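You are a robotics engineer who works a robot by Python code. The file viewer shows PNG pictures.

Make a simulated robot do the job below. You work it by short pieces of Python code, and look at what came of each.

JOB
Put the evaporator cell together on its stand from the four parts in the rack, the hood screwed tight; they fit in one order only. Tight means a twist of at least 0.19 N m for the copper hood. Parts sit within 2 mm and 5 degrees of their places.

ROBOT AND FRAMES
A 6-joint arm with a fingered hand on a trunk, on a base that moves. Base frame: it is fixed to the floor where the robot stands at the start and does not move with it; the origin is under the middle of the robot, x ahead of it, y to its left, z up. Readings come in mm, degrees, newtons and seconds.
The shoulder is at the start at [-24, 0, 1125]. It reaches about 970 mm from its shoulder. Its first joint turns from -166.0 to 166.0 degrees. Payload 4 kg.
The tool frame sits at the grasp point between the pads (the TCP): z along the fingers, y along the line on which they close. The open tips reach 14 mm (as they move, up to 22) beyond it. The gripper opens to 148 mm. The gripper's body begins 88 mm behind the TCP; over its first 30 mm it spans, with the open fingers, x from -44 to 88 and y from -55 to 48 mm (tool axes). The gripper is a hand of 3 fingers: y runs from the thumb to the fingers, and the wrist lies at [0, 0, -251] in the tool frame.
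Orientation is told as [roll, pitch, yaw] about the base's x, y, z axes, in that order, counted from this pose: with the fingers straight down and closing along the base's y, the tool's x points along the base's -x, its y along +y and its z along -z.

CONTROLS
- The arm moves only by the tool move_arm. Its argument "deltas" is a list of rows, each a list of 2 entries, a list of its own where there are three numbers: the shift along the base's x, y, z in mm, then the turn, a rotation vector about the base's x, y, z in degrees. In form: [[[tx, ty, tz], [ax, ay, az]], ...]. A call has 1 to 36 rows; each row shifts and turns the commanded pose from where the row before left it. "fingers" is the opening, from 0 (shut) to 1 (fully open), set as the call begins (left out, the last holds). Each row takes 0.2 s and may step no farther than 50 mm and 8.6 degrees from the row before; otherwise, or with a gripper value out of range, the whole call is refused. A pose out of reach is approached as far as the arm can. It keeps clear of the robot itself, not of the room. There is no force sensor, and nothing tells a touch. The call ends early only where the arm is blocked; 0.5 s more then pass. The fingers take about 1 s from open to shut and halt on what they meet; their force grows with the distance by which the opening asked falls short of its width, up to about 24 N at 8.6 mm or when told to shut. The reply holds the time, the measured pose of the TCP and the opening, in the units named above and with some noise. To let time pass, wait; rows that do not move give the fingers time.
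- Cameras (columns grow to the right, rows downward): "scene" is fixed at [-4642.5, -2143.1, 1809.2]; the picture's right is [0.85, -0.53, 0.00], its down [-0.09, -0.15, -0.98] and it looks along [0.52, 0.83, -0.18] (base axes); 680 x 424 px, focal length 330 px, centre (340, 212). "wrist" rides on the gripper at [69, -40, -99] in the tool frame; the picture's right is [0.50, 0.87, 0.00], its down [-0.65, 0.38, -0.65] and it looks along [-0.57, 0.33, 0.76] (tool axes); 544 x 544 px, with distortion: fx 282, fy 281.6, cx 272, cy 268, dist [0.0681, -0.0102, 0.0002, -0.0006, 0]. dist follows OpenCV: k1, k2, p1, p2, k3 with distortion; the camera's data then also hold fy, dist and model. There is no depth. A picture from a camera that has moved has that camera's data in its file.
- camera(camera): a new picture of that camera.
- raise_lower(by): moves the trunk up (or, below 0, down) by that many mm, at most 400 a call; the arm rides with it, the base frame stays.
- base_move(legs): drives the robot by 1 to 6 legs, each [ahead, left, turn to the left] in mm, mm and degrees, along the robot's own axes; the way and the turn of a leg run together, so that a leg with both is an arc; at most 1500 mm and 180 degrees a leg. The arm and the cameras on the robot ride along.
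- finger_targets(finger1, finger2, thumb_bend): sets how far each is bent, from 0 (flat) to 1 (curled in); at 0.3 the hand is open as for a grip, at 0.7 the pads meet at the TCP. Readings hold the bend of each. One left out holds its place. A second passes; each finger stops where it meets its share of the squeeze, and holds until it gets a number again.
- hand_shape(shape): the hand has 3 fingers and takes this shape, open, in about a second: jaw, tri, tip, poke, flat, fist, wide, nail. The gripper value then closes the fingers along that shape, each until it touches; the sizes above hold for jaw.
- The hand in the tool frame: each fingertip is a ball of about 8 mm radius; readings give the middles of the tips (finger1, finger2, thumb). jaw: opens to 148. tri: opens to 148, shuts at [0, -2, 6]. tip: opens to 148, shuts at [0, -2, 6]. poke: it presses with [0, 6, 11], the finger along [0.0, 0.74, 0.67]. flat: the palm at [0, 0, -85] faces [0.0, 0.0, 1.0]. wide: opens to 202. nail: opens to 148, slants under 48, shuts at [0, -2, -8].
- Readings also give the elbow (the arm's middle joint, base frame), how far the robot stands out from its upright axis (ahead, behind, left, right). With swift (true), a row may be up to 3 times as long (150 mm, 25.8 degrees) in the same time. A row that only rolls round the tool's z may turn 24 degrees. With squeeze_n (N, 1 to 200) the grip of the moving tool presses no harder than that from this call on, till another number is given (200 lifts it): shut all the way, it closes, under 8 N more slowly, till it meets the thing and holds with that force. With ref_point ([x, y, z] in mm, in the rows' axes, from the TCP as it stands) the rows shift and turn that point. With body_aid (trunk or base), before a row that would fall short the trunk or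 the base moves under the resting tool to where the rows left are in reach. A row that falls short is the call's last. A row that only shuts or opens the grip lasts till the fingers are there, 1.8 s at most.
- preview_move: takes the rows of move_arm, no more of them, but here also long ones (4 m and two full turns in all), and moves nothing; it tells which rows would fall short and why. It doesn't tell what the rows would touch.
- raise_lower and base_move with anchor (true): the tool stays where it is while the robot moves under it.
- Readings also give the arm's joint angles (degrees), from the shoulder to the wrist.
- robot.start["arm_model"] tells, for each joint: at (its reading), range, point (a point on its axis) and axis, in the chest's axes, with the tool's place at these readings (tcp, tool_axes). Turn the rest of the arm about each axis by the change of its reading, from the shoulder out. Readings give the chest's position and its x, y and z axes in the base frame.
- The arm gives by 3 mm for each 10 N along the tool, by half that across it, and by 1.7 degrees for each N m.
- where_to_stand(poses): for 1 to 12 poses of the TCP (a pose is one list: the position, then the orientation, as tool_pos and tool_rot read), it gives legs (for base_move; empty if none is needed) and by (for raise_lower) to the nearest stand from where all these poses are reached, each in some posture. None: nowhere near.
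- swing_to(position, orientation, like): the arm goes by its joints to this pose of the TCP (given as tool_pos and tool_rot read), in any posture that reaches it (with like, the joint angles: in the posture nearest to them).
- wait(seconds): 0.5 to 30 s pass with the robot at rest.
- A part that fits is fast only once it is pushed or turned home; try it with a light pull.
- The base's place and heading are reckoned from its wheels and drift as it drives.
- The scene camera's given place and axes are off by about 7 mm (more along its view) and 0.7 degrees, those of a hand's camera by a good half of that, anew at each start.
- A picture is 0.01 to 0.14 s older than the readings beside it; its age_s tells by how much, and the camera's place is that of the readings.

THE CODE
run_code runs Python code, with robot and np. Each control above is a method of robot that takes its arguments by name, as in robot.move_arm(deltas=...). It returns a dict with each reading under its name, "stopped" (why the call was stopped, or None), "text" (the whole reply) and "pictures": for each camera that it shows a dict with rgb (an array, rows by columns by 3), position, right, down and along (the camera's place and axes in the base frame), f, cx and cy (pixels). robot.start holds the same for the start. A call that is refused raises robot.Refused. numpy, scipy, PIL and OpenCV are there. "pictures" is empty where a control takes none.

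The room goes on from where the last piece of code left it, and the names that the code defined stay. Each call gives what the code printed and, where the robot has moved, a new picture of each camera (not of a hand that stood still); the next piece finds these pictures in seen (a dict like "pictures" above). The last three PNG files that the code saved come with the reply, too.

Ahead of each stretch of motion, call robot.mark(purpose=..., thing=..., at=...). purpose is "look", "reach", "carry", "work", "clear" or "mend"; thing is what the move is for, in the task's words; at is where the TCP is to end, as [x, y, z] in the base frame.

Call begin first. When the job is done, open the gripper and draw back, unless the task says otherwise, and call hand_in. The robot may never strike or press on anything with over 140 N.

Request:
begin()

```text
The code runs in /workdir/runs/start0.
time: 0.0
tool_pos: [259.3, -366.2, 1109.6]
tool_rot: [0.0, 0.1, 0.0]
grip_width: 148.0
shape: jaw
bend: [0.3, 0.3, 0.3]
fingertips: [[71.9, 40.8, 5.3], [-71.6, 41.1, 5.9], [-0.1, -82.2, 5.7]]
joint angles: [55.8, 10.8, 0.0, 100.4, 7.0, 64.6, -148.6]
elbow: [80.9, -87.3, 1475.0]
trunk travel left (down, up): [-275.0, 42.0]
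robot x, y, heading: [-0.7, 4.5, 0.4]
stands out: [341.0, 278.0, 355.0, 458.0]
chest position: [-54.7, -0.4, 1128.3]
chest axes: [[0.9912, 0.0, -0.1322], [0.0, 1.0, 0.0], [0.1322, 0.0, 0.9912]]
at 0 s; pictures: scene, wrist
```

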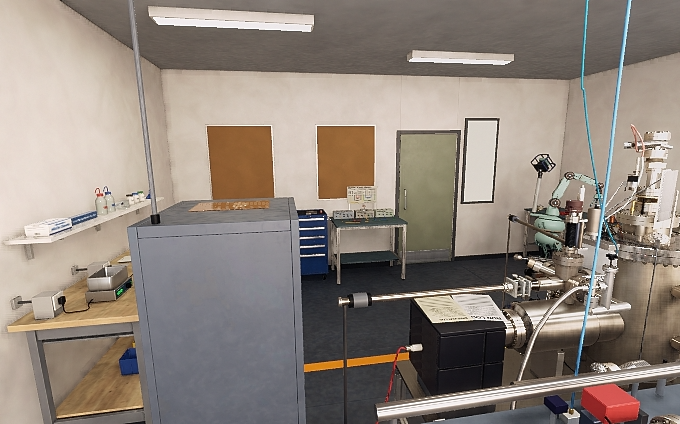

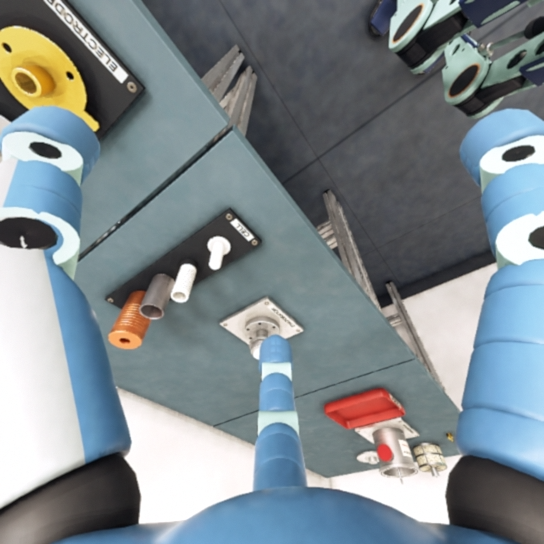

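```python
import cv2, json
from PIL import Image
print(robot.start.keys())
for k,v in robot.start.items():
    if k not in('pictures','text'): print(k,v)
for c,p in robot.start['pictures'].items():
    print(c,{k:v for k,v in p.items() if k!='rgb'})
P0=robot.start['pictures']
Image.fromarray(P0['wrist']['rgb']).resize((1400,1400),Image.LANCZOS).save('w0.png')
Image.fromarray(P0['scene']['rgb'][100:330,450:680]).resize((1150,1150),Image.LANCZOS).save('s0.png')
```

```text
dict_keys(['stopped', 'text', 'time', 'tool_pos', 'tool_rot', 'grip_width', 'shape', 'bend', 'fingertips', 'joint angles', 'elbow', 'trunk travel left (down, up)', 'robot x, y, heading', 'stands out', 'chest position', 'chest axes', 'pictures', 'arm_model'])
stopped None
time 0.0
tool_pos [259.3, -366.2, 1109.6]
tool_rot [0.0, 0.1, 0.0]
grip_width 148.0
shape jaw
bend [0.3, 0.3, 0.3]
fingertips [[71.9, 40.8, 5.3], [-71.6, 41.1, 5.9], [-0.1, -82.2, 5.7]]
joint angles [55.8, 10.8, 0.0, 100.4, 7.0, 64.6, -148.6]
elbow [80.9, -87.3, 1475.0]
trunk travel left (down, up) [-275.0, 42.0]
robot x, y, heading [-0.7, 4.5, 0.4]
stands out [341.0, 278.0, 355.0, 458.0]
chest position [-54.7, -0.4, 1128.3]
chest axes [[0.9912, 0.0, -0.1322], [0.0, 1.0, 0.0], [0.1322, 0.0, 0.9912]]
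arm_model {'at': [55.8, 10.83, 0.0, 100.44, 6.99, 64.57, -148.59], 'range': [[-164.0, 164.0], [-84.0, 118.0], [0.0, 0.0], [2.0, 147.0], [-164.0, 164.0], [-115.0, 115.0], [-172.0, 172.0]], 'point': [[30.0, 0.0, -167.5], [30.0, 0.0, 0.0], [41.9, -17.5, 110.3], [90.5, -89.1, 360.6], [156.2, -185.7, 355.9], [279.3, -366.9, 270.6], [288.6, -366.9, 201.2]], 'axis': [[0.0, 0.0, -1.0], [0.8271, 0.562, 0.0], [0.0, 0.0, 0.0], [0.8271, 0.562, 0.0], [0.5237, -0.7707, -0.3629], [0.8458, 0.5213, 0.1134], [0.133, -0.0001, -0.9911]], 'slides': [False, False, False, False, False, False, False], 'tcp': [312.6, -366.9, 22.1], 'tool_axes': [[-0.9911, -0.0002, -0.133], [-0.0002, 1.0, -0.0001], [0.133, -0.0001, -0.9911]]}
scene {'position': array([-4642.5, -2143.1,  1809.2]), 'right': array([ 0.8475, -0.5308,  0.    ]), 'down': array([-0.0942, -0.1503, -0.9841]), 'along': array([ 0.5224,  0.834 , -0.1774]), 'f': 330.5, 'cx': 340.0, 'cy': 212.0, 'age_s': 0.097}
wrist {'position': array([ 188.2, -407.2, 1208.6]), 'right': array([-4.995e-01,  8.663e-01, -5.000e-04]), 'down': array([0.655 , 0.378 , 0.6542]), 'along': array([ 0.567 ,  0.3264, -0.7562]), 'f': 282.0, 'cx': 272.0, 'cy': 268.0, 'fy': 281.6, 'dist': array([ 0.0681, -0.0102,  0.0002, -0.0006,  0.    ]), 'model': 'radial', 'age_s': 0.053}
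at 0 s; pictures: w0.png, s0.png
```

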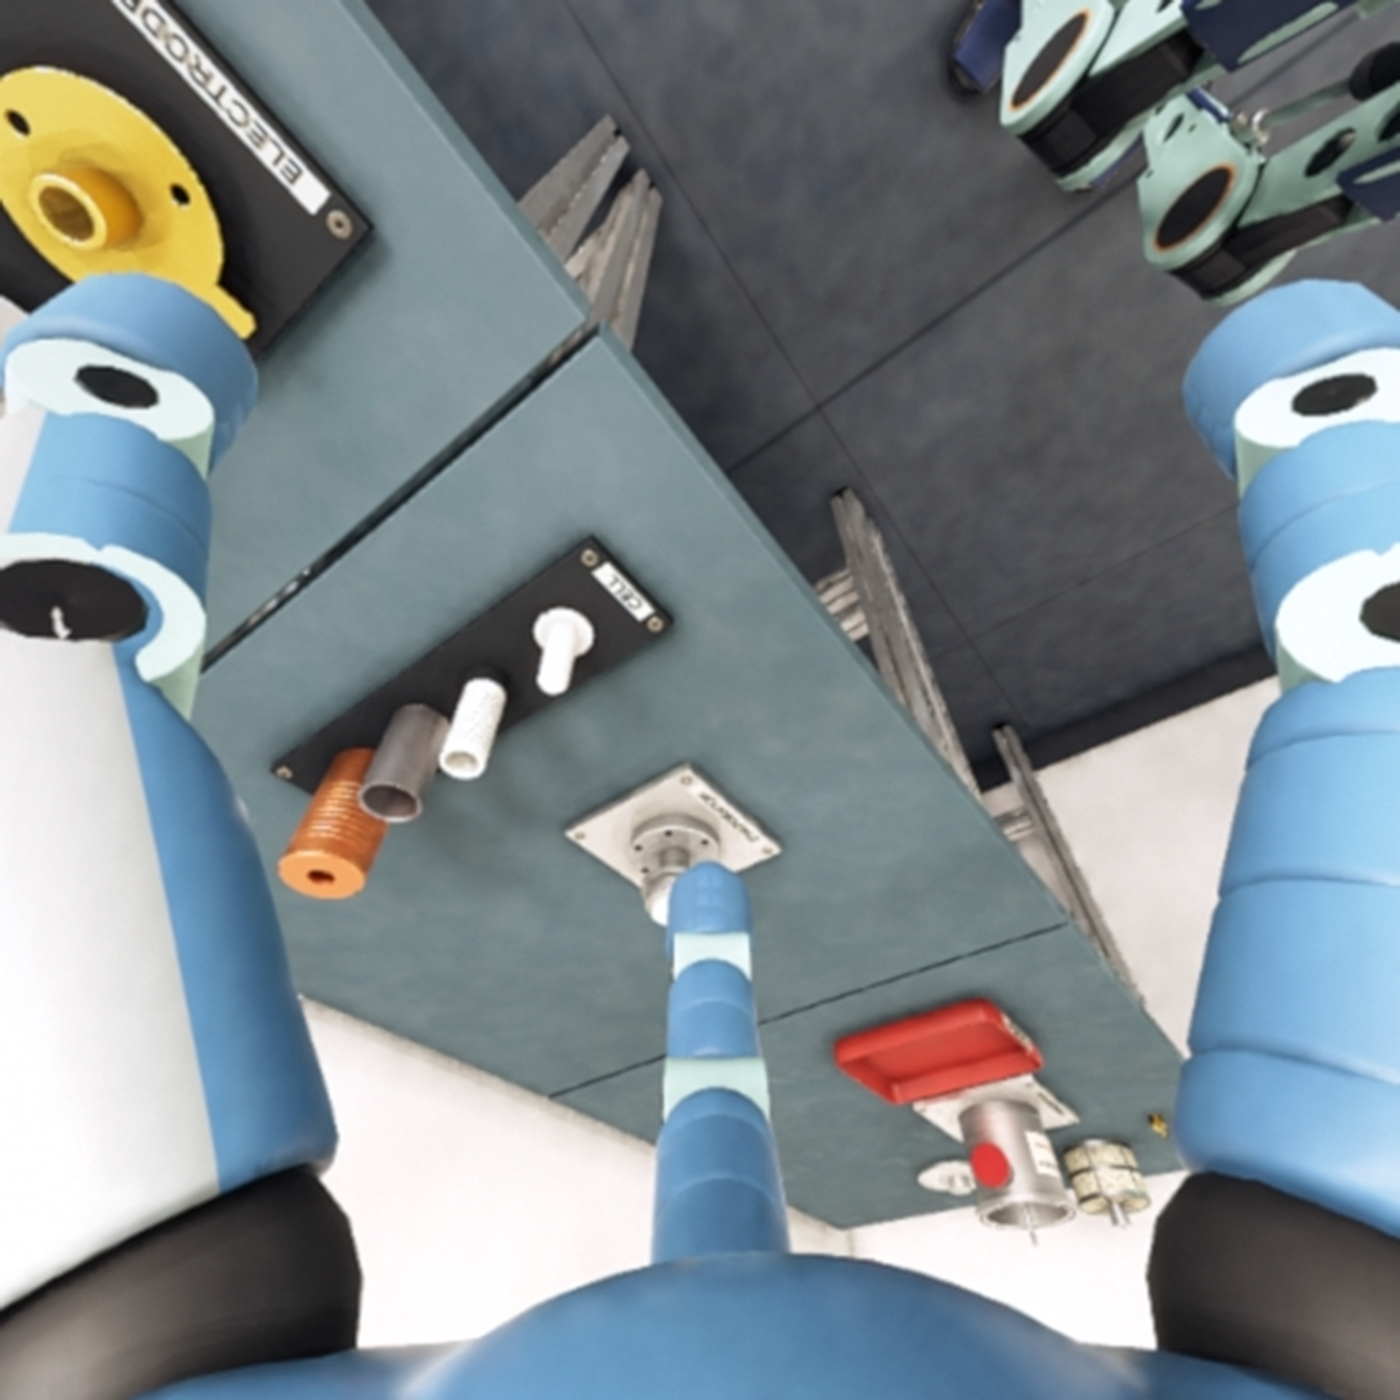

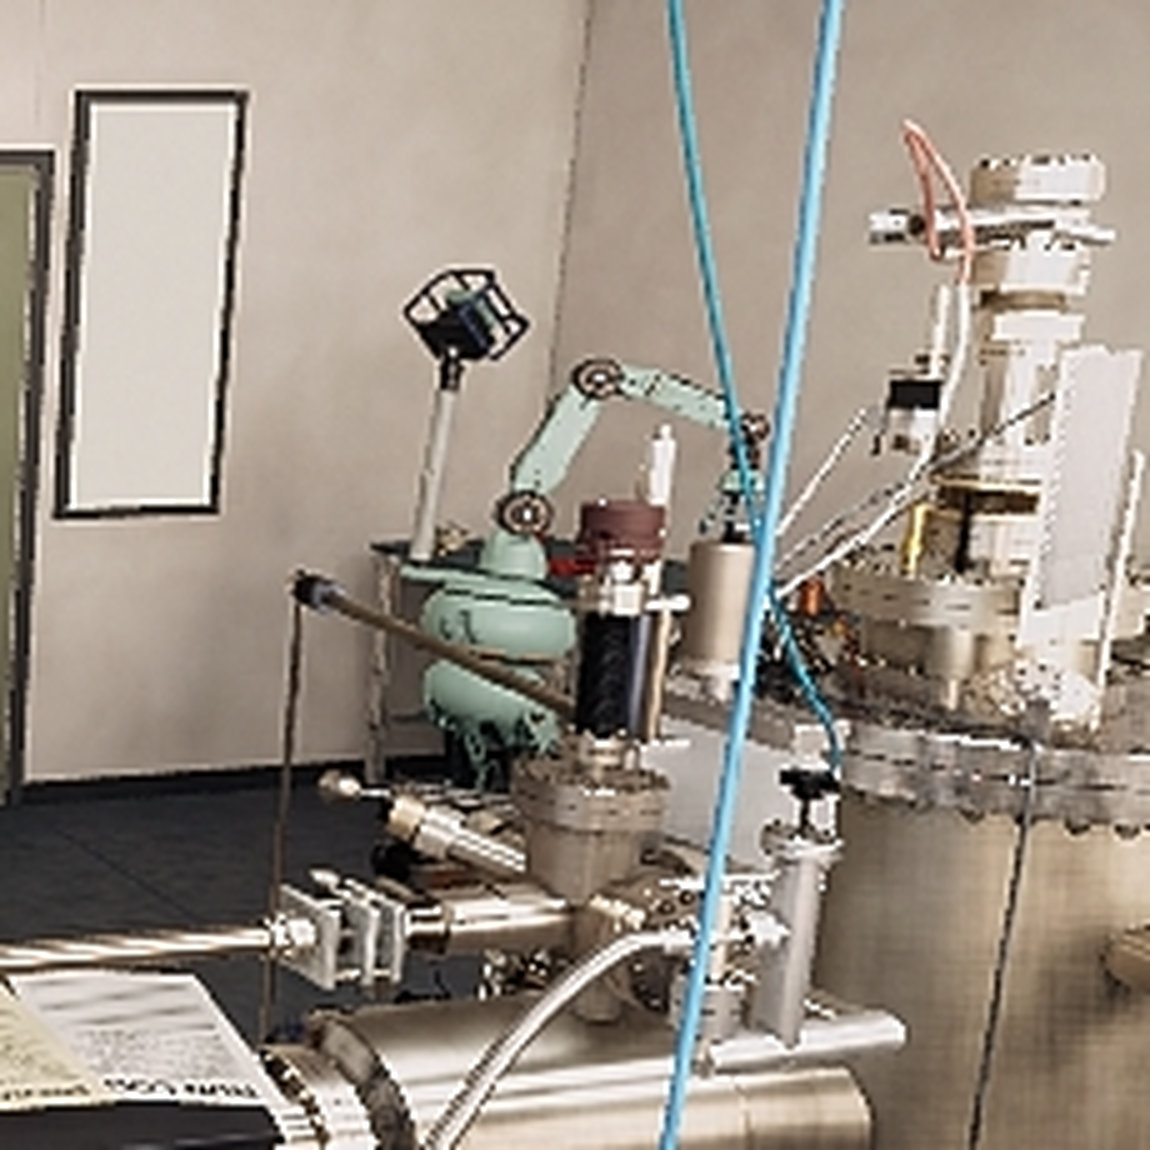

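```python
from scipy.spatial.transform import Rotation as Rot
from scipy.optimize import least_squares
np.set_printoptions(precision=2,suppress=True,linewidth=160)
def Kof(p): return np.array([[p['f'],0,p['cx']],[0,p.get('fy',p['f']),p['cy']],[0,0,1.]])
def Rc(p): return np.stack([p['right'],p['down'],p['along']],1)
def ray(p,u,v):
    x=cv2.undistortPoints(np.array([[[u,v]]],float),Kof(p),np.array(p.get('dist',np.zeros(5)),float))[0,0]
    d=Rc(p)@np.array([x[0],x[1],1]); return d/np.linalg.norm(d)
def onz(p,u,v,z):
    d=ray(p,u,v); o=np.array(p['position']); return o+d*(z-o[2])/d[2]
def proj(p,X):
    X=np.atleast_2d(np.array(X,float)); Xc=(X-np.array(p['position']))@Rc(p)
    uv,_=cv2.projectPoints(Xc,np.zeros(3),np.zeros(3),Kof(p),np.array(p.get('dist',np.zeros(5)),float))
    return uv[:,0]
def crop(p,x0,y0,x1,y1,name,s=None,grid=10,rot=False):
    im=p['rgb'] if isinstance(p,dict) else p
    if s is None: s=int(1200/max(x1-x0,y1-y0))
    c=cv2.resize(np.ascontiguousarray(im[y0:y1,x0:x1]),None,fx=s,fy=s,interpolation=cv2.INTER_CUBIC)
    if grid:
        for x in range((x0//grid+1)*grid,x1,grid):
            X=int((x-x0+.5)*s); cv2.line(c,(X,0),(X,8),(255,0,0),1); 
            if x%(2*grid)==0: cv2.putText(c,str(x),(X-14,22),0,0.45,(255,0,0),1)
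        for y in range((y0//grid+1)*grid,y1,grid):
            Y=int((y-y0+.5)*s); cv2.line(c,(0,Y),(8,Y),(255,0,0),1); 
            if y%(2*grid)==0: cv2.putText(c,str(y),(10,Y+5),0,0.45,(255,0,0),1)
    if rot: c=c[::-1,::-1]
    Image.fromarray(np.ascontiguousarray(c)).save(name); return s
w0=P0['wrist']
print(crop(w0,90,190,320,380,'a.png'))
k=544/1400
for n,(u,v) in dict(leg1=(845,492),leg2=(612,120),leg3=(642,172),leg4=(1002,728)).items():
    print(n,onz(w0,u*k,v*k,0))
for z in (750,800,850,900):
    print(z)
    for n,(u,v) in dict(e1=(590,322),e2=(1065,922),r1=(592,535),r2=(675,625),r3=(272,770),st=(675,848),back=(550,1097)).items():
        print('  ',n,onz(w0,u*k,v*k,z))
```

```text
5
leg1 [564.25 105.38   0.  ]
leg2 [ 312.09 -466.46    0.  ]
leg3 [ 339.55 -409.8     0.  ]
leg4 [850.13 768.91   0.  ]
750
   e1 [ 321.55 -403.37  750.  ]
   e2 [626.2  317.98 750.  ]
   r1 [ 445.27 -346.86  750.  ]
   r2 [ 484.2  -259.21  750.  ]
   r3 [ 807.9  -495.52  750.  ]
   st [ 731.18 -124.05  750.  ]
   back [1376.66    8.15  750.  ]
800
   e1 [ 307.01 -403.79  800.  ]
   e2 [578.44 238.92 800.  ]
   r1 [ 417.24 -353.44  800.  ]
   r2 [ 451.93 -275.35  800.  ]
   r3 [ 740.34 -485.89  800.  ]
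   st [ 671.98 -154.92  800.  ]
   back [1247.09  -37.13  800.  ]
850
   e1 [ 292.47 -404.21  850.  ]
   e2 [530.69 159.85 850.  ]
   r1 [ 389.22 -360.02  850.  ]
   r2 [ 419.65 -291.48  850.  ]
   r3 [ 672.77 -476.26  850.  ]
   st [ 612.78 -185.79  850.  ]
   back [1117.51  -82.42  850.  ]
900
   e1 [ 277.93 -404.63  900.  ]
   e2 [482.94  80.79 900.  ]
   r1 [ 361.19 -366.6   900.  ]
   r2 [ 387.38 -307.62  900.  ]
   r3 [ 605.21 -466.64  900.  ]
   st [ 553.58 -216.66  900.  ]
   back [ 987.94 -127.7   900.  ]
at 0 s; pictures: a.png
```

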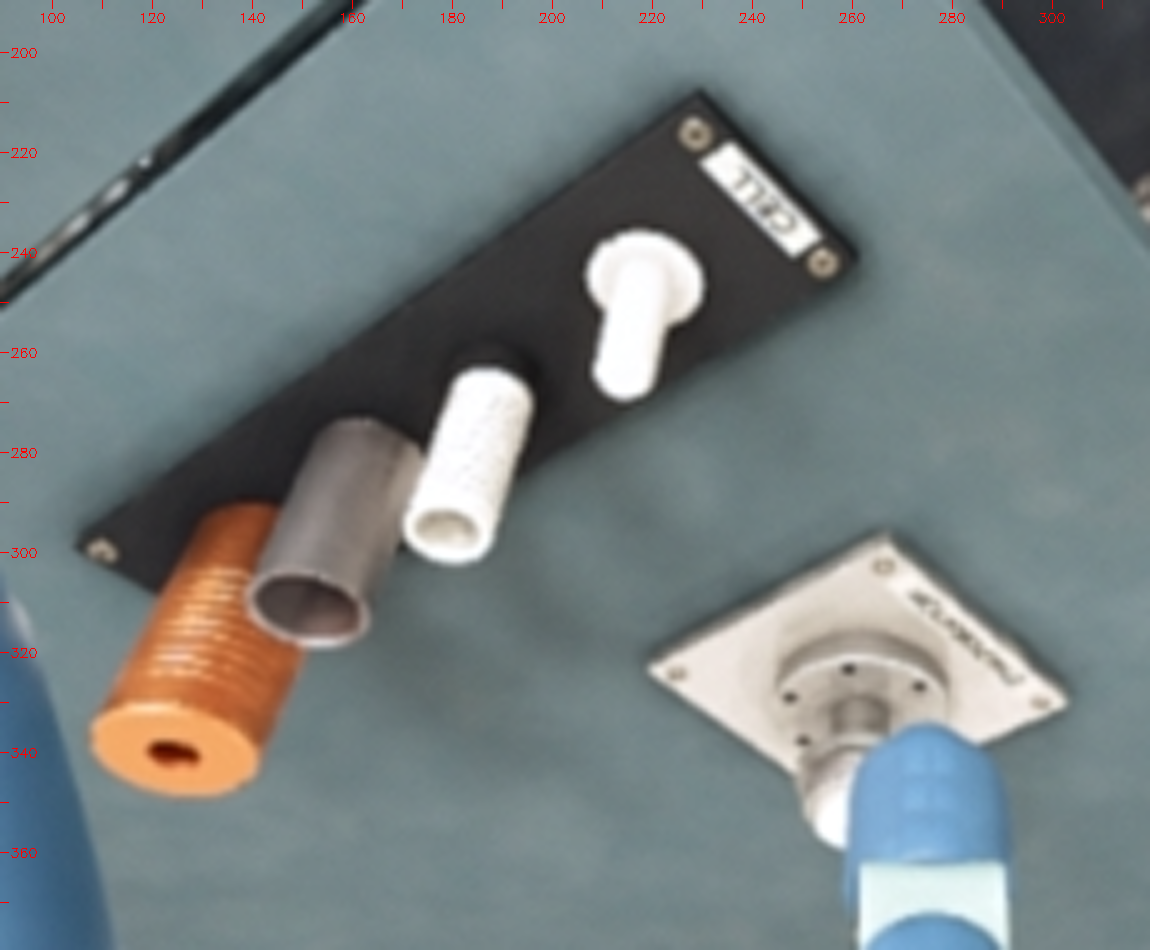

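```python
for z in (830,860,890):
    print(z)
    for n,(u,v) in dict(cru=(218,244),heat=(188,263),sh=(162,282),hood=(138,300),stand=(262,325)).items():
        print('  ',n,onz(w0,u,v,z+5))
poses=[[445,-345,900,0,0,0],[500,-368,930,0,0,0],[560,-392,930,0,0,0],[615,-415,930,0,0,0],[615,-415,1080,0,0,0],[600,-195,1080,0,0,0],[600,-195,950,0,0,0]]
r=robot.where_to_stand(poses=poses); print(r['text'])
r=robot.preview_move(deltas=[[[615-259,-415+366,0],[0,0,0]],[[0,0,-170],[0,0,0]]]); print(r['text'])
r=robot.preview_move(deltas=[[[600-259,-195+366,0],[0,0,0]],[[0,0,-170],[0,0,0]]]); print(r['text'])
```

```text
830
   cru [ 467.44 -347.85  835.  ]
   heat [ 530.49 -376.38  835.  ]
   sh [ 596.96 -401.69  835.  ]
   hood [ 666.32 -427.15  835.  ]
   stand [ 617.27 -184.49  835.  ]
860
   cru [ 445.02 -352.62  865.  ]
   heat [ 503.   -378.85  865.  ]
   sh [ 564.14 -402.13  865.  ]
   hood [ 627.92 -425.54  865.  ]
   stand [ 582.82 -202.37  865.  ]
890
   cru [ 422.59 -357.38  895.  ]
   heat [ 475.51 -381.33  895.  ]
   sh [ 531.31 -402.58  895.  ]
   hood [ 589.53 -423.94  895.  ]
   stand [ 548.36 -220.26  895.  ]
legs: [[225.0, -75.0, 0.0]]
by: 0.0
would fall short: row 1, 2 (row 1: the arm is stretched; short by 87.0 mm and 0.0 degrees; no clear posture reaches the last pose from here; it does with the base 71.0 mm ahead and -71.0 to the left; it does with the tool turned by [0.0, -30.0, 0.0] degrees about the base axes; with body_aid the robot looks for a place from which the rows are in reach)
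fingertips at the last pose, as now bent (base frame): [[544.0, -375.0, 934.0], [686.0, -375.0, 934.0], [615.0, -498.0, 934.0]]
every row is in reach
fingertips at the last pose, as now bent (base frame): [[529.0, -155.0, 934.0], [671.0, -155.0, 934.0], [600.0, -278.0, 934.0]]
at 0 s; pictures: scene, wrist
```

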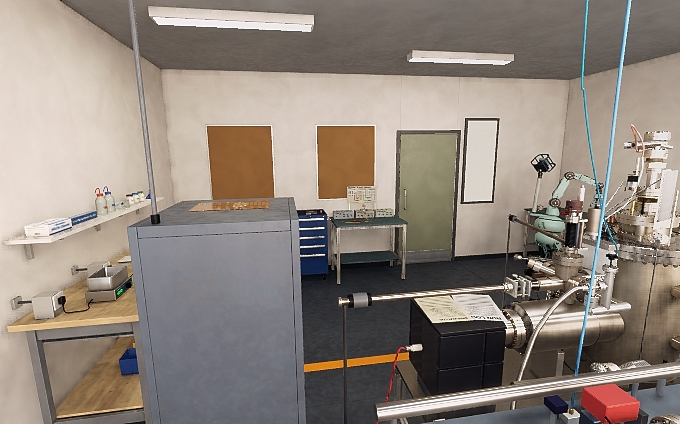

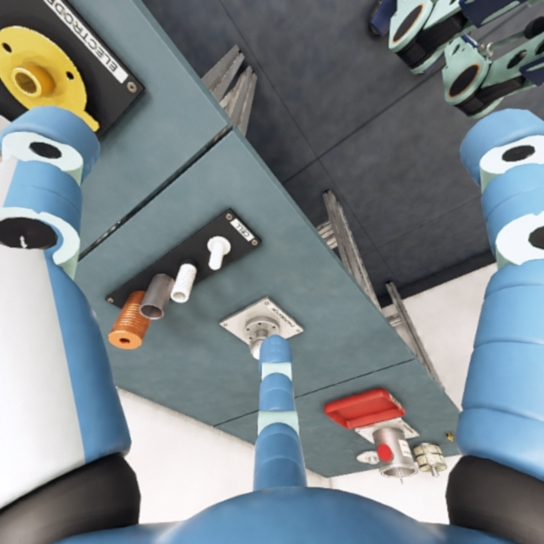

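```python
crop(w0,340,0,544,150,'a.png')
sc=P0['scene']
crop(sc,510,160,630,300,'b.png')
for z in (0,200,400,500,600,700):
    print(z,[onz(w0,u,v,z)[:2] for u,v in [(390,45),(445,95),(372,25),(480,115)]])
print(proj(sc,[[0,0,0],[0,0,500],[0,0,860],[-24,0,1125],[341,0,500],[259,-366,1110],[628,-425,900]]))
for d in ([100,-100],[110,-130],[130,-120]):
    pass
for poses in ([[628,-425,900,0,0,0],[628,-425,1030,0,0,0]],[[628,-425,930,0,0,0]],[[628,-425,930,0,0,0],[583,-202,1080,0,0,0]]):
    print(robot.where_to_stand(poses=poses)['text'])
```

```text
0 [array([ 62.36, -33.64]), array([ 67.73, 242.34]), array([  55.38, -119.34]), array([ 49.07, 410.01])]
200 [array([ 83.18, -95.46]), array([ 87.67, 134.86]), array([  77.36, -166.98]), array([ 72.09, 274.78])]
400 [array([ 104.01, -157.28]), array([107.6 ,  27.37]), array([  99.34, -214.61]), array([ 95.12, 139.54])]
500 [array([ 114.42, -188.18]), array([117.57, -26.37]), array([ 110.33, -238.43]), array([106.63,  71.93])]
600 [array([ 124.83, -219.09]), array([127.54, -80.12]), array([ 121.32, -262.25]), array([118.14,   4.31])]
700 [array([ 135.24, -250.  ]), array([ 137.5 , -133.86]), array([ 132.31, -286.06]), array([129.65, -63.3 ])]
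[[543.9  286.43]
 [547.97 251.33]
 [551.   225.18]
 [552.35 205.59]
 [560.62 247.52]
 [594.67 208.77]
 [610.24 222.65]]
legs: [[225.0, -75.0, 0.0]]
by: 0.0
legs: [[150.0, -150.0, 0.0]]
by: 0.0
legs: [[150.0, -150.0, 0.0]]
by: 0.0
at 0 s; pictures: scene, wrist, a.png, b.png
```

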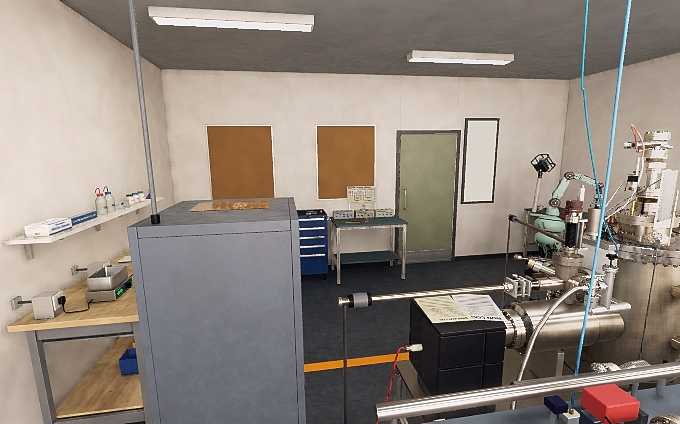

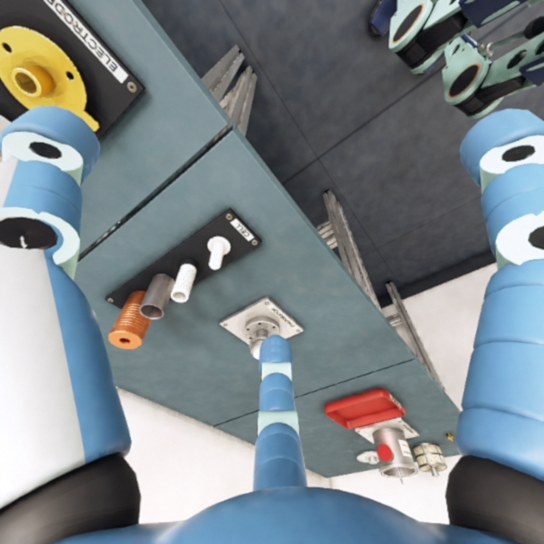

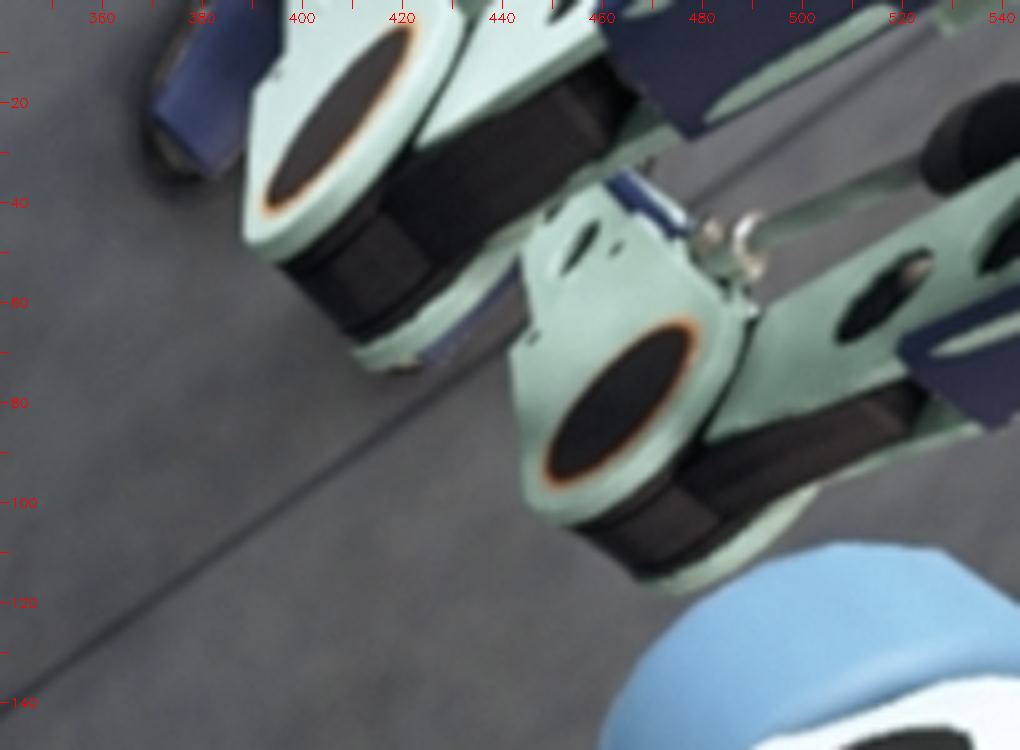

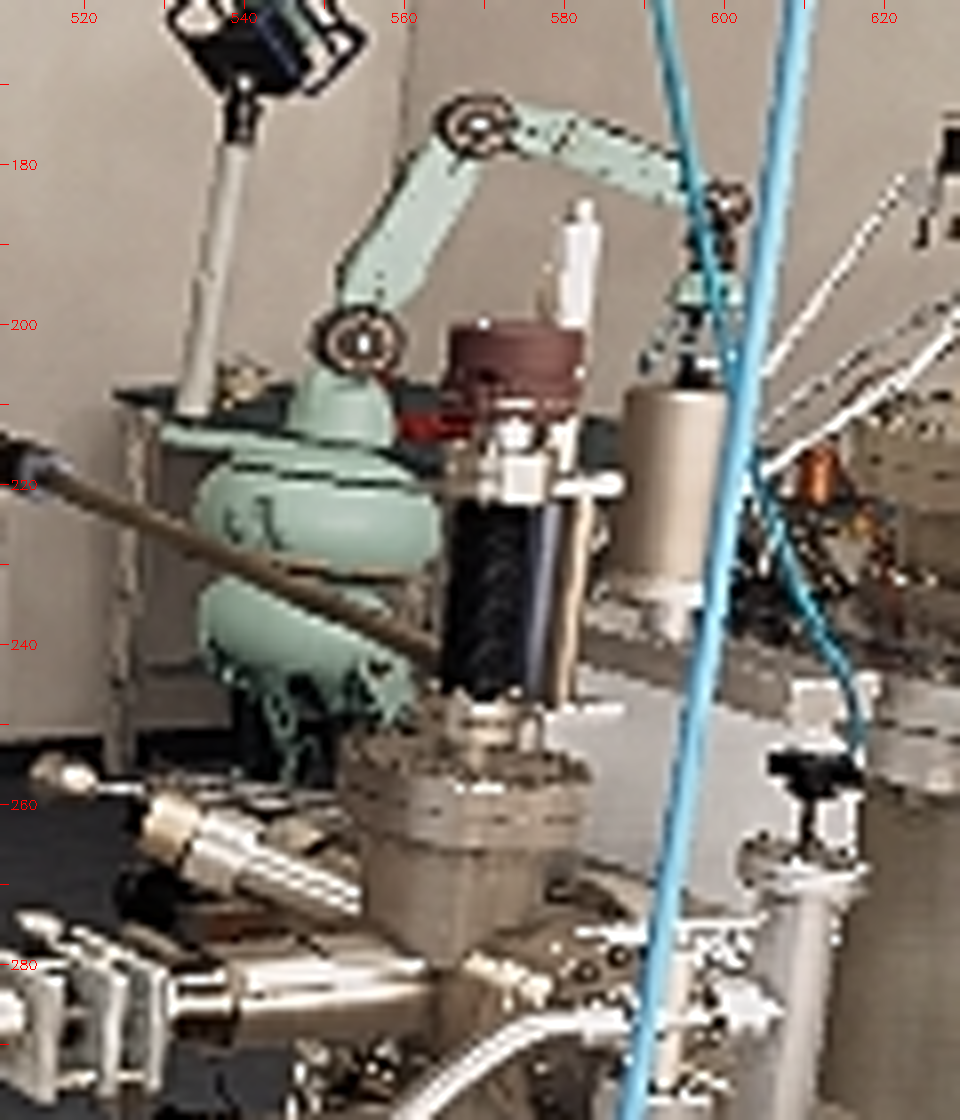

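```python
LOG=[]
def rd(r):
    print({k:r[k] for k in ('stopped','time','tool_pos','tool_rot','grip_width','bend','fingertips','joint angles','robot x, y, heading') if k in r})
def snap(tag,n=1):
    out=[]
    for i in range(n):
        r=robot.camera(camera='wrist'); p=dict(r['pictures']['wrist']); p['r']={k:v for k,v in r.items() if k not in('pictures','text')}; out.append(p)
    p=dict(out[0]); p['rgb']=np.mean([o['rgb'].astype(float) for o in out],0).round().astype(np.uint8)
    for k in('position','right','down','along'): p[k]=np.mean([o[k] for o in out],0)
    p['all']=[o['r'] for o in out]
    V[tag]=p; return p
V={'w0':w0}
robot.mark(purpose='reach',thing='rack with the cell parts',at=[359,-496,1110])
r=robot.base_move(legs=[[100,-130,0]]); rd(r); print(r['text'])
p=snap('v1',4)
for a in p['all']: print(a.get('tool_pos'),a.get('tool_rot'))
print(p['position'],p['r'].keys())
Image.fromarray(p['rgb']).resize((1300,1300),Image.LANCZOS).save('a.png')
```

```text
{'stopped': None, 'time': 1.9, 'tool_pos': [356.8, -495.8, 1110.1], 'tool_rot': [0.0, 0.0, 0.0], 'grip_width': 148.0, 'bend': [0.3, 0.3, 0.3], 'fingertips': [[71.9, 40.8, 5.3], [-71.6, 41.1, 5.9], [-0.1, -82.2, 5.7]], 'joint angles': [55.8, 10.8, 0.0, 100.4, 7.0, 64.6, -148.6], 'robot x, y, heading': [99.8, -129.0, -0.3]}
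time: 1.9
tool_pos: [356.8, -495.8, 1110.1]
tool_rot: [0.0, 0.0, 0.0]
grip_width: 148.0
shape: jaw
bend: [0.3, 0.3, 0.3]
fingertips: [[71.9, 40.8, 5.3], [-71.6, 41.1, 5.9], [-0.1, -82.2, 5.7]]
joint angles: [55.8, 10.8, 0.0, 100.4, 7.0, 64.6, -148.6]
elbow: [185.2, -216.3, 1474.3]
trunk travel left (down, up): [-275.0, 42.0]
robot x, y, heading: [99.8, -129.0, -0.3]
stands out: [341.0, 278.0, 356.0, 457.0]
chest position: [45.0, -128.3, 1129.0]
chest axes: [[0.9913, 0.0004, -0.1317], [-0.0004, 1.0, -0.0006], [0.1317, 0.0007, 0.9913]]
None None
None None
None None
None None
[ 289.4 -535.4 1209.7] dict_keys(['stopped', 'taken'])
at 2 s; pictures: scene, wrist, a.png
```

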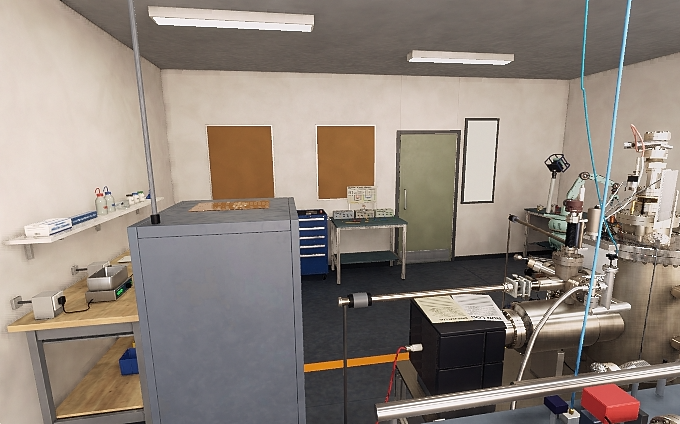

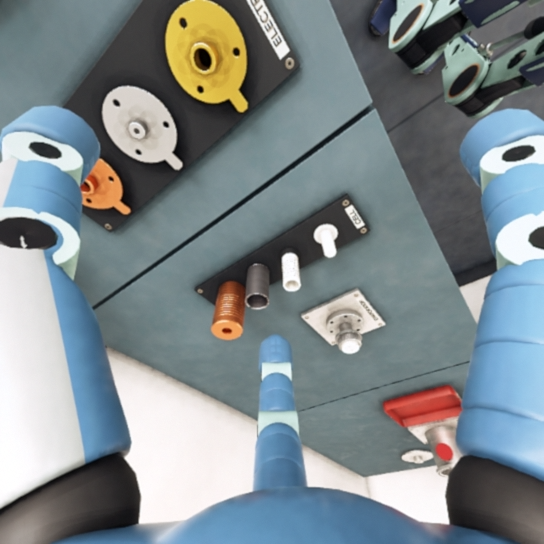

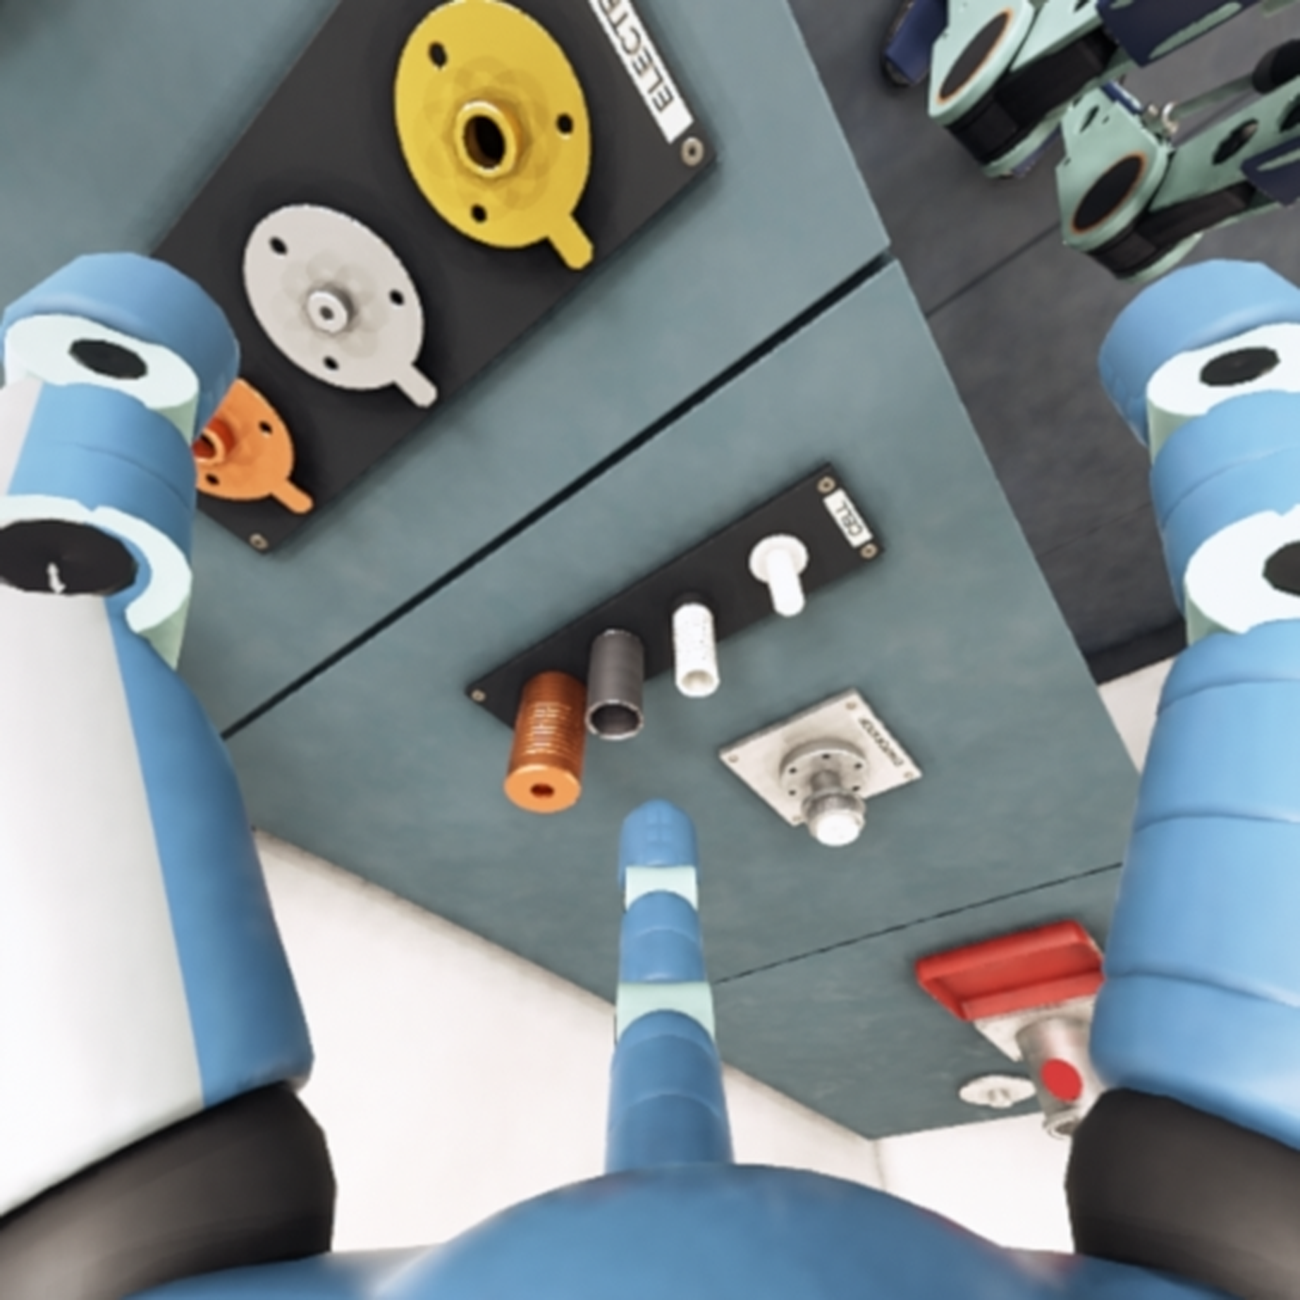

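```python
for i in range(6):
    r=robot.camera(camera='wrist'); q=r['pictures']['wrist']; print(q['position'],q['along']*100,q['right']*100,q['age_s'])
print(r['text'], r['taken'])
v1=V['v1']
crop(v1,185,185,395,365,'a.png')
crop(v1,295,280,395,365,'b.png')
```

```text
[ 289.4 -535.4 1209.7] [ 56.64  32.75 -75.62] [-50.11  86.54  -0.05] 0.048
[ 289.4 -535.4 1209.7] [ 56.64  32.75 -75.62] [-50.11  86.54  -0.05] 0.048
[ 289.4 -535.4 1209.7] [ 56.64  32.75 -75.62] [-50.11  86.54  -0.05] 0.048
[ 289.4 -535.4 1209.7] [ 56.64  32.75 -75.62] [-50.11  86.54  -0.05] 0.048
[ 289.4 -535.4 1209.7] [ 56.64  32.75 -75.62] [-50.11  86.54  -0.05] 0.048
[ 289.4 -535.4 1209.7] [ 56.64  32.75 -75.62] [-50.11  86.54  -0.05] 0.048
taken
at 2 s; pictures: a.png, b.png
```

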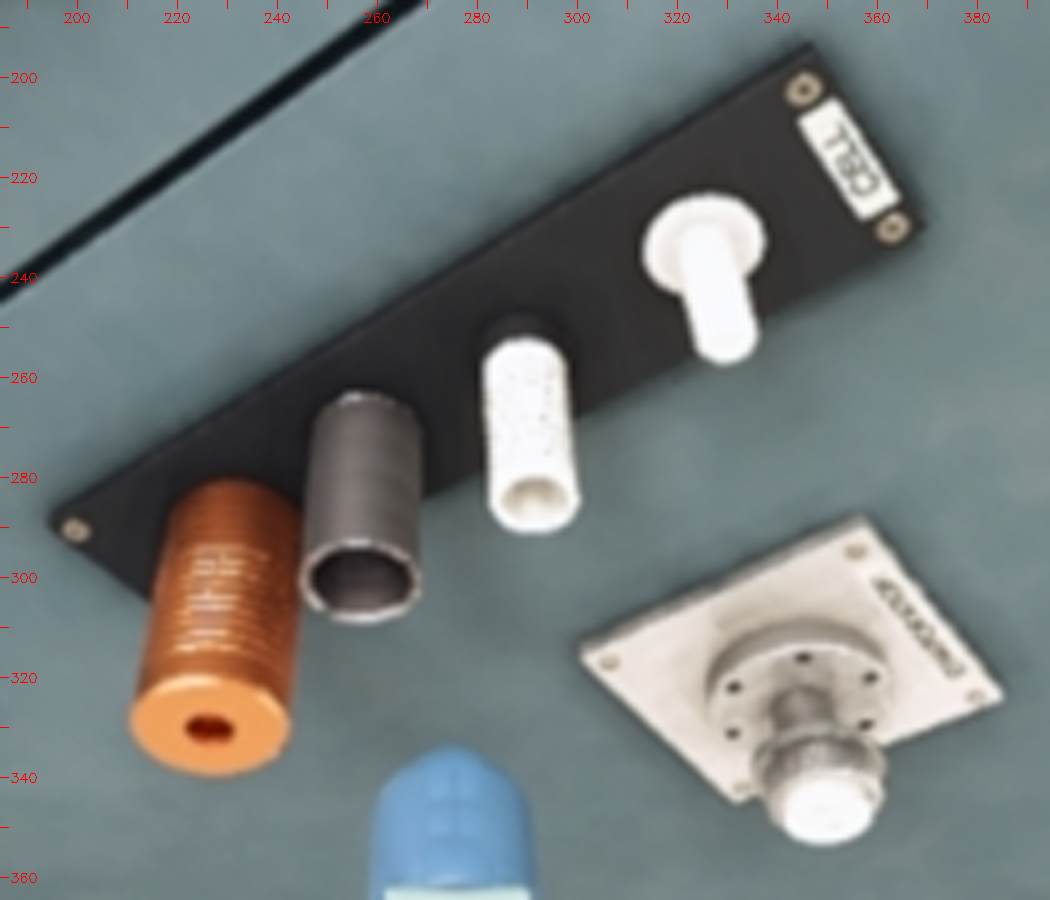

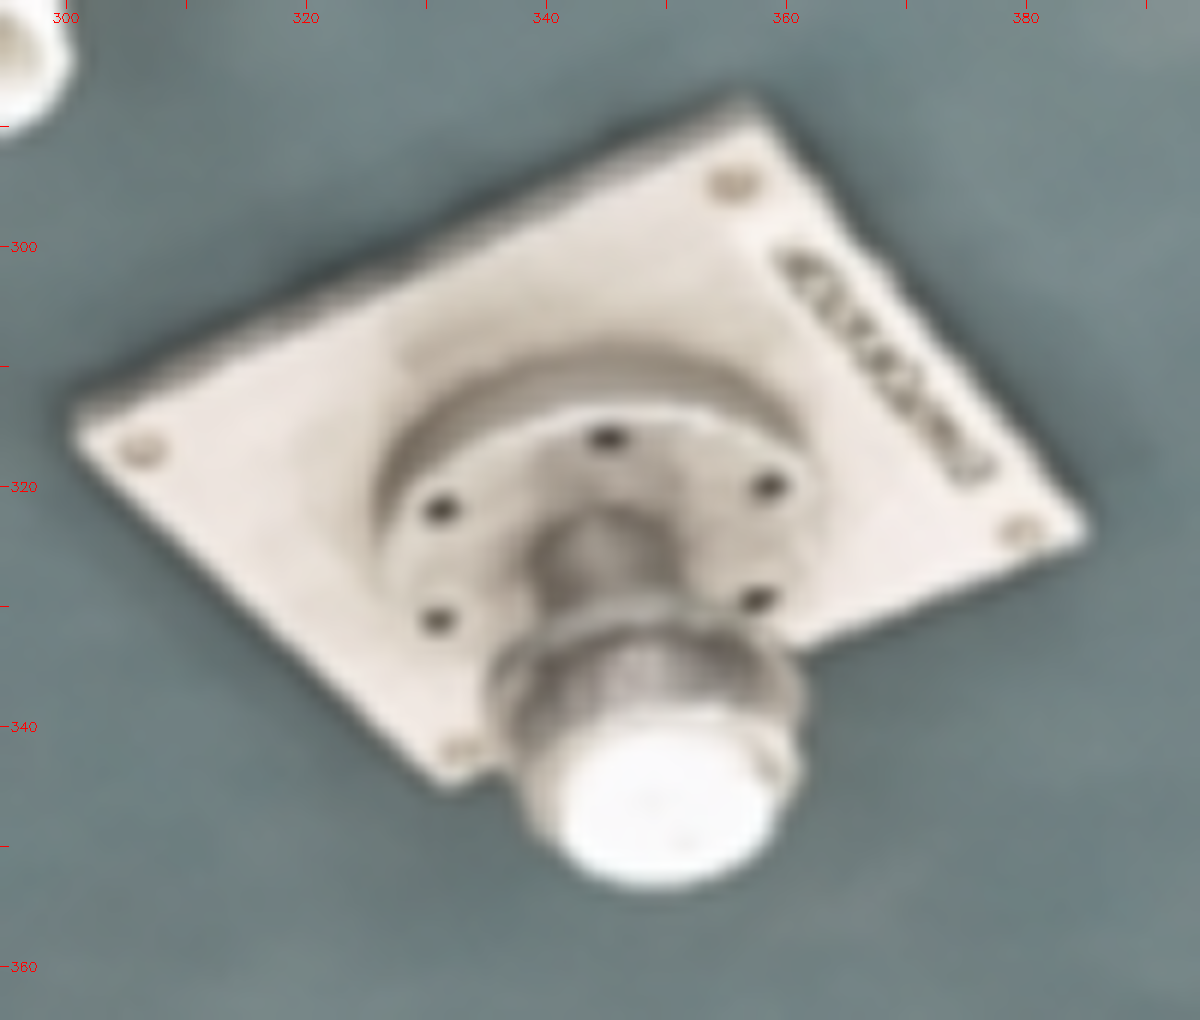

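```python
def tri(obs):
    A=np.zeros((3,3));b=np.zeros(3)
    for p,(u,v) in obs:
        d=ray(p,u,v); M=np.eye(3)-np.outer(d,d); A+=M; b+=M@np.array(p['position'])
    X=np.linalg.solve(A,b)
    return X,[np.round(proj(p,X)[0]-np.array(uv),1) for p,uv in obs]
F={'r1':[(228.4,216.1),(345.3,202.3)],'r2':[(254.1,242.0),(363.1,230.0)],'r3':[(110,299.7),(199.7,290.5)],
's1':[(266.3,302.7),(355.6,294.8)],'s2':[(297.8,330),(379.6,323.6)],'s3':[(224.7,324.2),(306.2,317)],
'hoodtop':[(124.2,340),(226.5,330.2)],'shtop':[(151.3,311),(256.7,300.7)],'heattop':[(179,295),(291.5,284.5)],'fl':[(218.4,245.5),(325.6,233.3)],'crutip':[(214.3,264),(329.7,252)],
'h1':[(259.3,323.3),(345.1,316)],'h2':[(273.6,326.8),(358.5,319.9)],'h3':[(247.6,329),(331.2,321.9)]}
for n,(a,b) in F.items(): print(n,*tri([(w0,a),(v1,b)]))
for z in (900,910,920,930): print(onz(v1,349,346,z))
```

```text
r1 [ 399.01 -356.97  857.91] [array([0.1, 0.9]), array([-0.1, -0.9])]
r2 [ 421.58 -304.37  856.34] [array([0.1, 0.8]), array([-0.1, -0.8])]
r3 [ 660.16 -467.67  858.72] [array([-0. ,  0.5]), array([-0.1, -0.5])]
s1 [ 534.26 -220.06  854.37] [array([0. , 0.6]), array([-0.1, -0.5])]
s2 [ 575.36 -122.96  852.76] [array([0. , 0.4]), array([-0.1, -0.3])]
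s3 [ 629.86 -261.63  855.24] [array([-0. ,  0.5]), array([-0. , -0.4])]
hoodtop [ 633.06 -417.35  942.54] [array([-0.1,  0.6]), array([-0. , -0.5])]
shtop [ 570.75 -399.11  922.64] [array([-0. ,  0.6]), array([-0.1, -0.6])]
heattop [ 513.81 -374.23  925.19] [array([0., 1.]), array([-0.1, -0.9])]
fl [ 452.56 -349.6   859.12] [array([0. , 0.5]), array([-0. , -0.5])]
crutip [ 454.54 -348.54  901.  ] [array([0.1, 0.8]), array([-0.1, -0.8])]
h1 [ 579.36 -210.05  867.18] [array([0. , 0.4]), array([-0.1, -0.4])]
h2 [ 576.62 -179.78  865.79] [array([0. , 0.4]), array([-0.1, -0.4])]
h3 [ 606.23 -221.63  867.34] [array([-0. ,  0.4]), array([-0. , -0.4])]
[ 617.07 -178.03  900.  ]
[ 606.49 -189.57  910.  ]
[ 595.91 -201.1   920.  ]
[ 585.33 -212.64  930.  ]
at 2 s; pictures: none, as the robot has not moved
```

```python
R0=np.diag([-1.,1,-1])
def Rof(rpy): return Rot.from_euler('xyz',rpy,degrees=True).as_matrix()@R0
def rpyof(R): return Rot.from_matrix(R@R0.T).as_euler('xyz',degrees=True)
CMD={'p':np.array([358.,-495.8,1110.]),'R':Rof([0,0,0])}
def rows_to(way,step=45,rstep=8.0,start=None):
    p=(start or CMD)['p'].copy(); R=(start or CMD)['R'].copy(); rows=[]
    for w in way:
        q=np.array(w[0],float); Q=R if w[1] is None else (Rof(w[1]) if np.shape(w[1])==(3,) else np.array(w[1]))
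        st=w[2] if len(w)>2 else step
        rv=Rot.from_matrix(Q@R.T).as_rotvec(degrees=True)
        n=int(max(1,np.ceil(np.linalg.norm(q-p)/st-1e-9),np.ceil(np.linalg.norm(rv)/rstep-1e-9)))
        rows+=[[((q-p)/n).tolist(),(rv/n).tolist()]]*n
        p,R=q,Q
    return rows,p,R
def go(way,step=45,rstep=8.0,hold=0,**kw):
    rows,p,R=rows_to(way,step,rstep); rows=rows+[[[0,0,0],[0,0,0]]]*hold
    r=robot.move_arm(deltas=rows,**kw); CMD['p'],CMD['R']=p,R; LOG.append(r); rd(r)
    print('  cmd',p,rpyof(R),'err',np.array(r['tool_pos'])-p)
    return r
def snap(tag):
    p=dict(robot.camera(camera='wrist')['pictures']['wrist']); p['r']=LOG[-1] if LOG else None; p['cmd']=(CMD['p'].copy(),CMD['R'].copy()); V[tag]=p
    print('  cam',p['position'],'tcp from cam',p['position']-CMD['R']@np.array([69,-40,-99]))
    return p
robot.mark(purpose='look',thing='parts in the rack',at=[445,-370,985])
r=go([([445,-370,985],[0,0,0])])
v2=snap('v2')
Image.fromarray(v2['rgb']).resize((1300,1300),Image.LANCZOS).save('a.png')
```

```text
{'stopped': None, 'time': 3.3, 'tool_pos': [444.7, -371.2, 985.4], 'tool_rot': [-0.1, 0.2, 0.0], 'grip_width': 148.0, 'bend': [0.3, 0.3, 0.3], 'fingertips': [[71.9, 40.8, 5.3], [-71.6, 41.1, 5.9], [-0.1, -82.2, 5.7]], 'joint angles': [34.4, 15.4, 0.0, 114.4, 5.9, 44.1, -128.4], 'robot x, y, heading': [100.2, -129.4, -0.3]}
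  cmd [ 445. -370.  985.] [0. 0. 0.] err [-0.3 -1.2  0.4]
  cam [ 375.8 -410.  1084.1] tcp from cam [ 444.8 -370.   985.1]
at 3 s; pictures: scene, wrist, a.png
```

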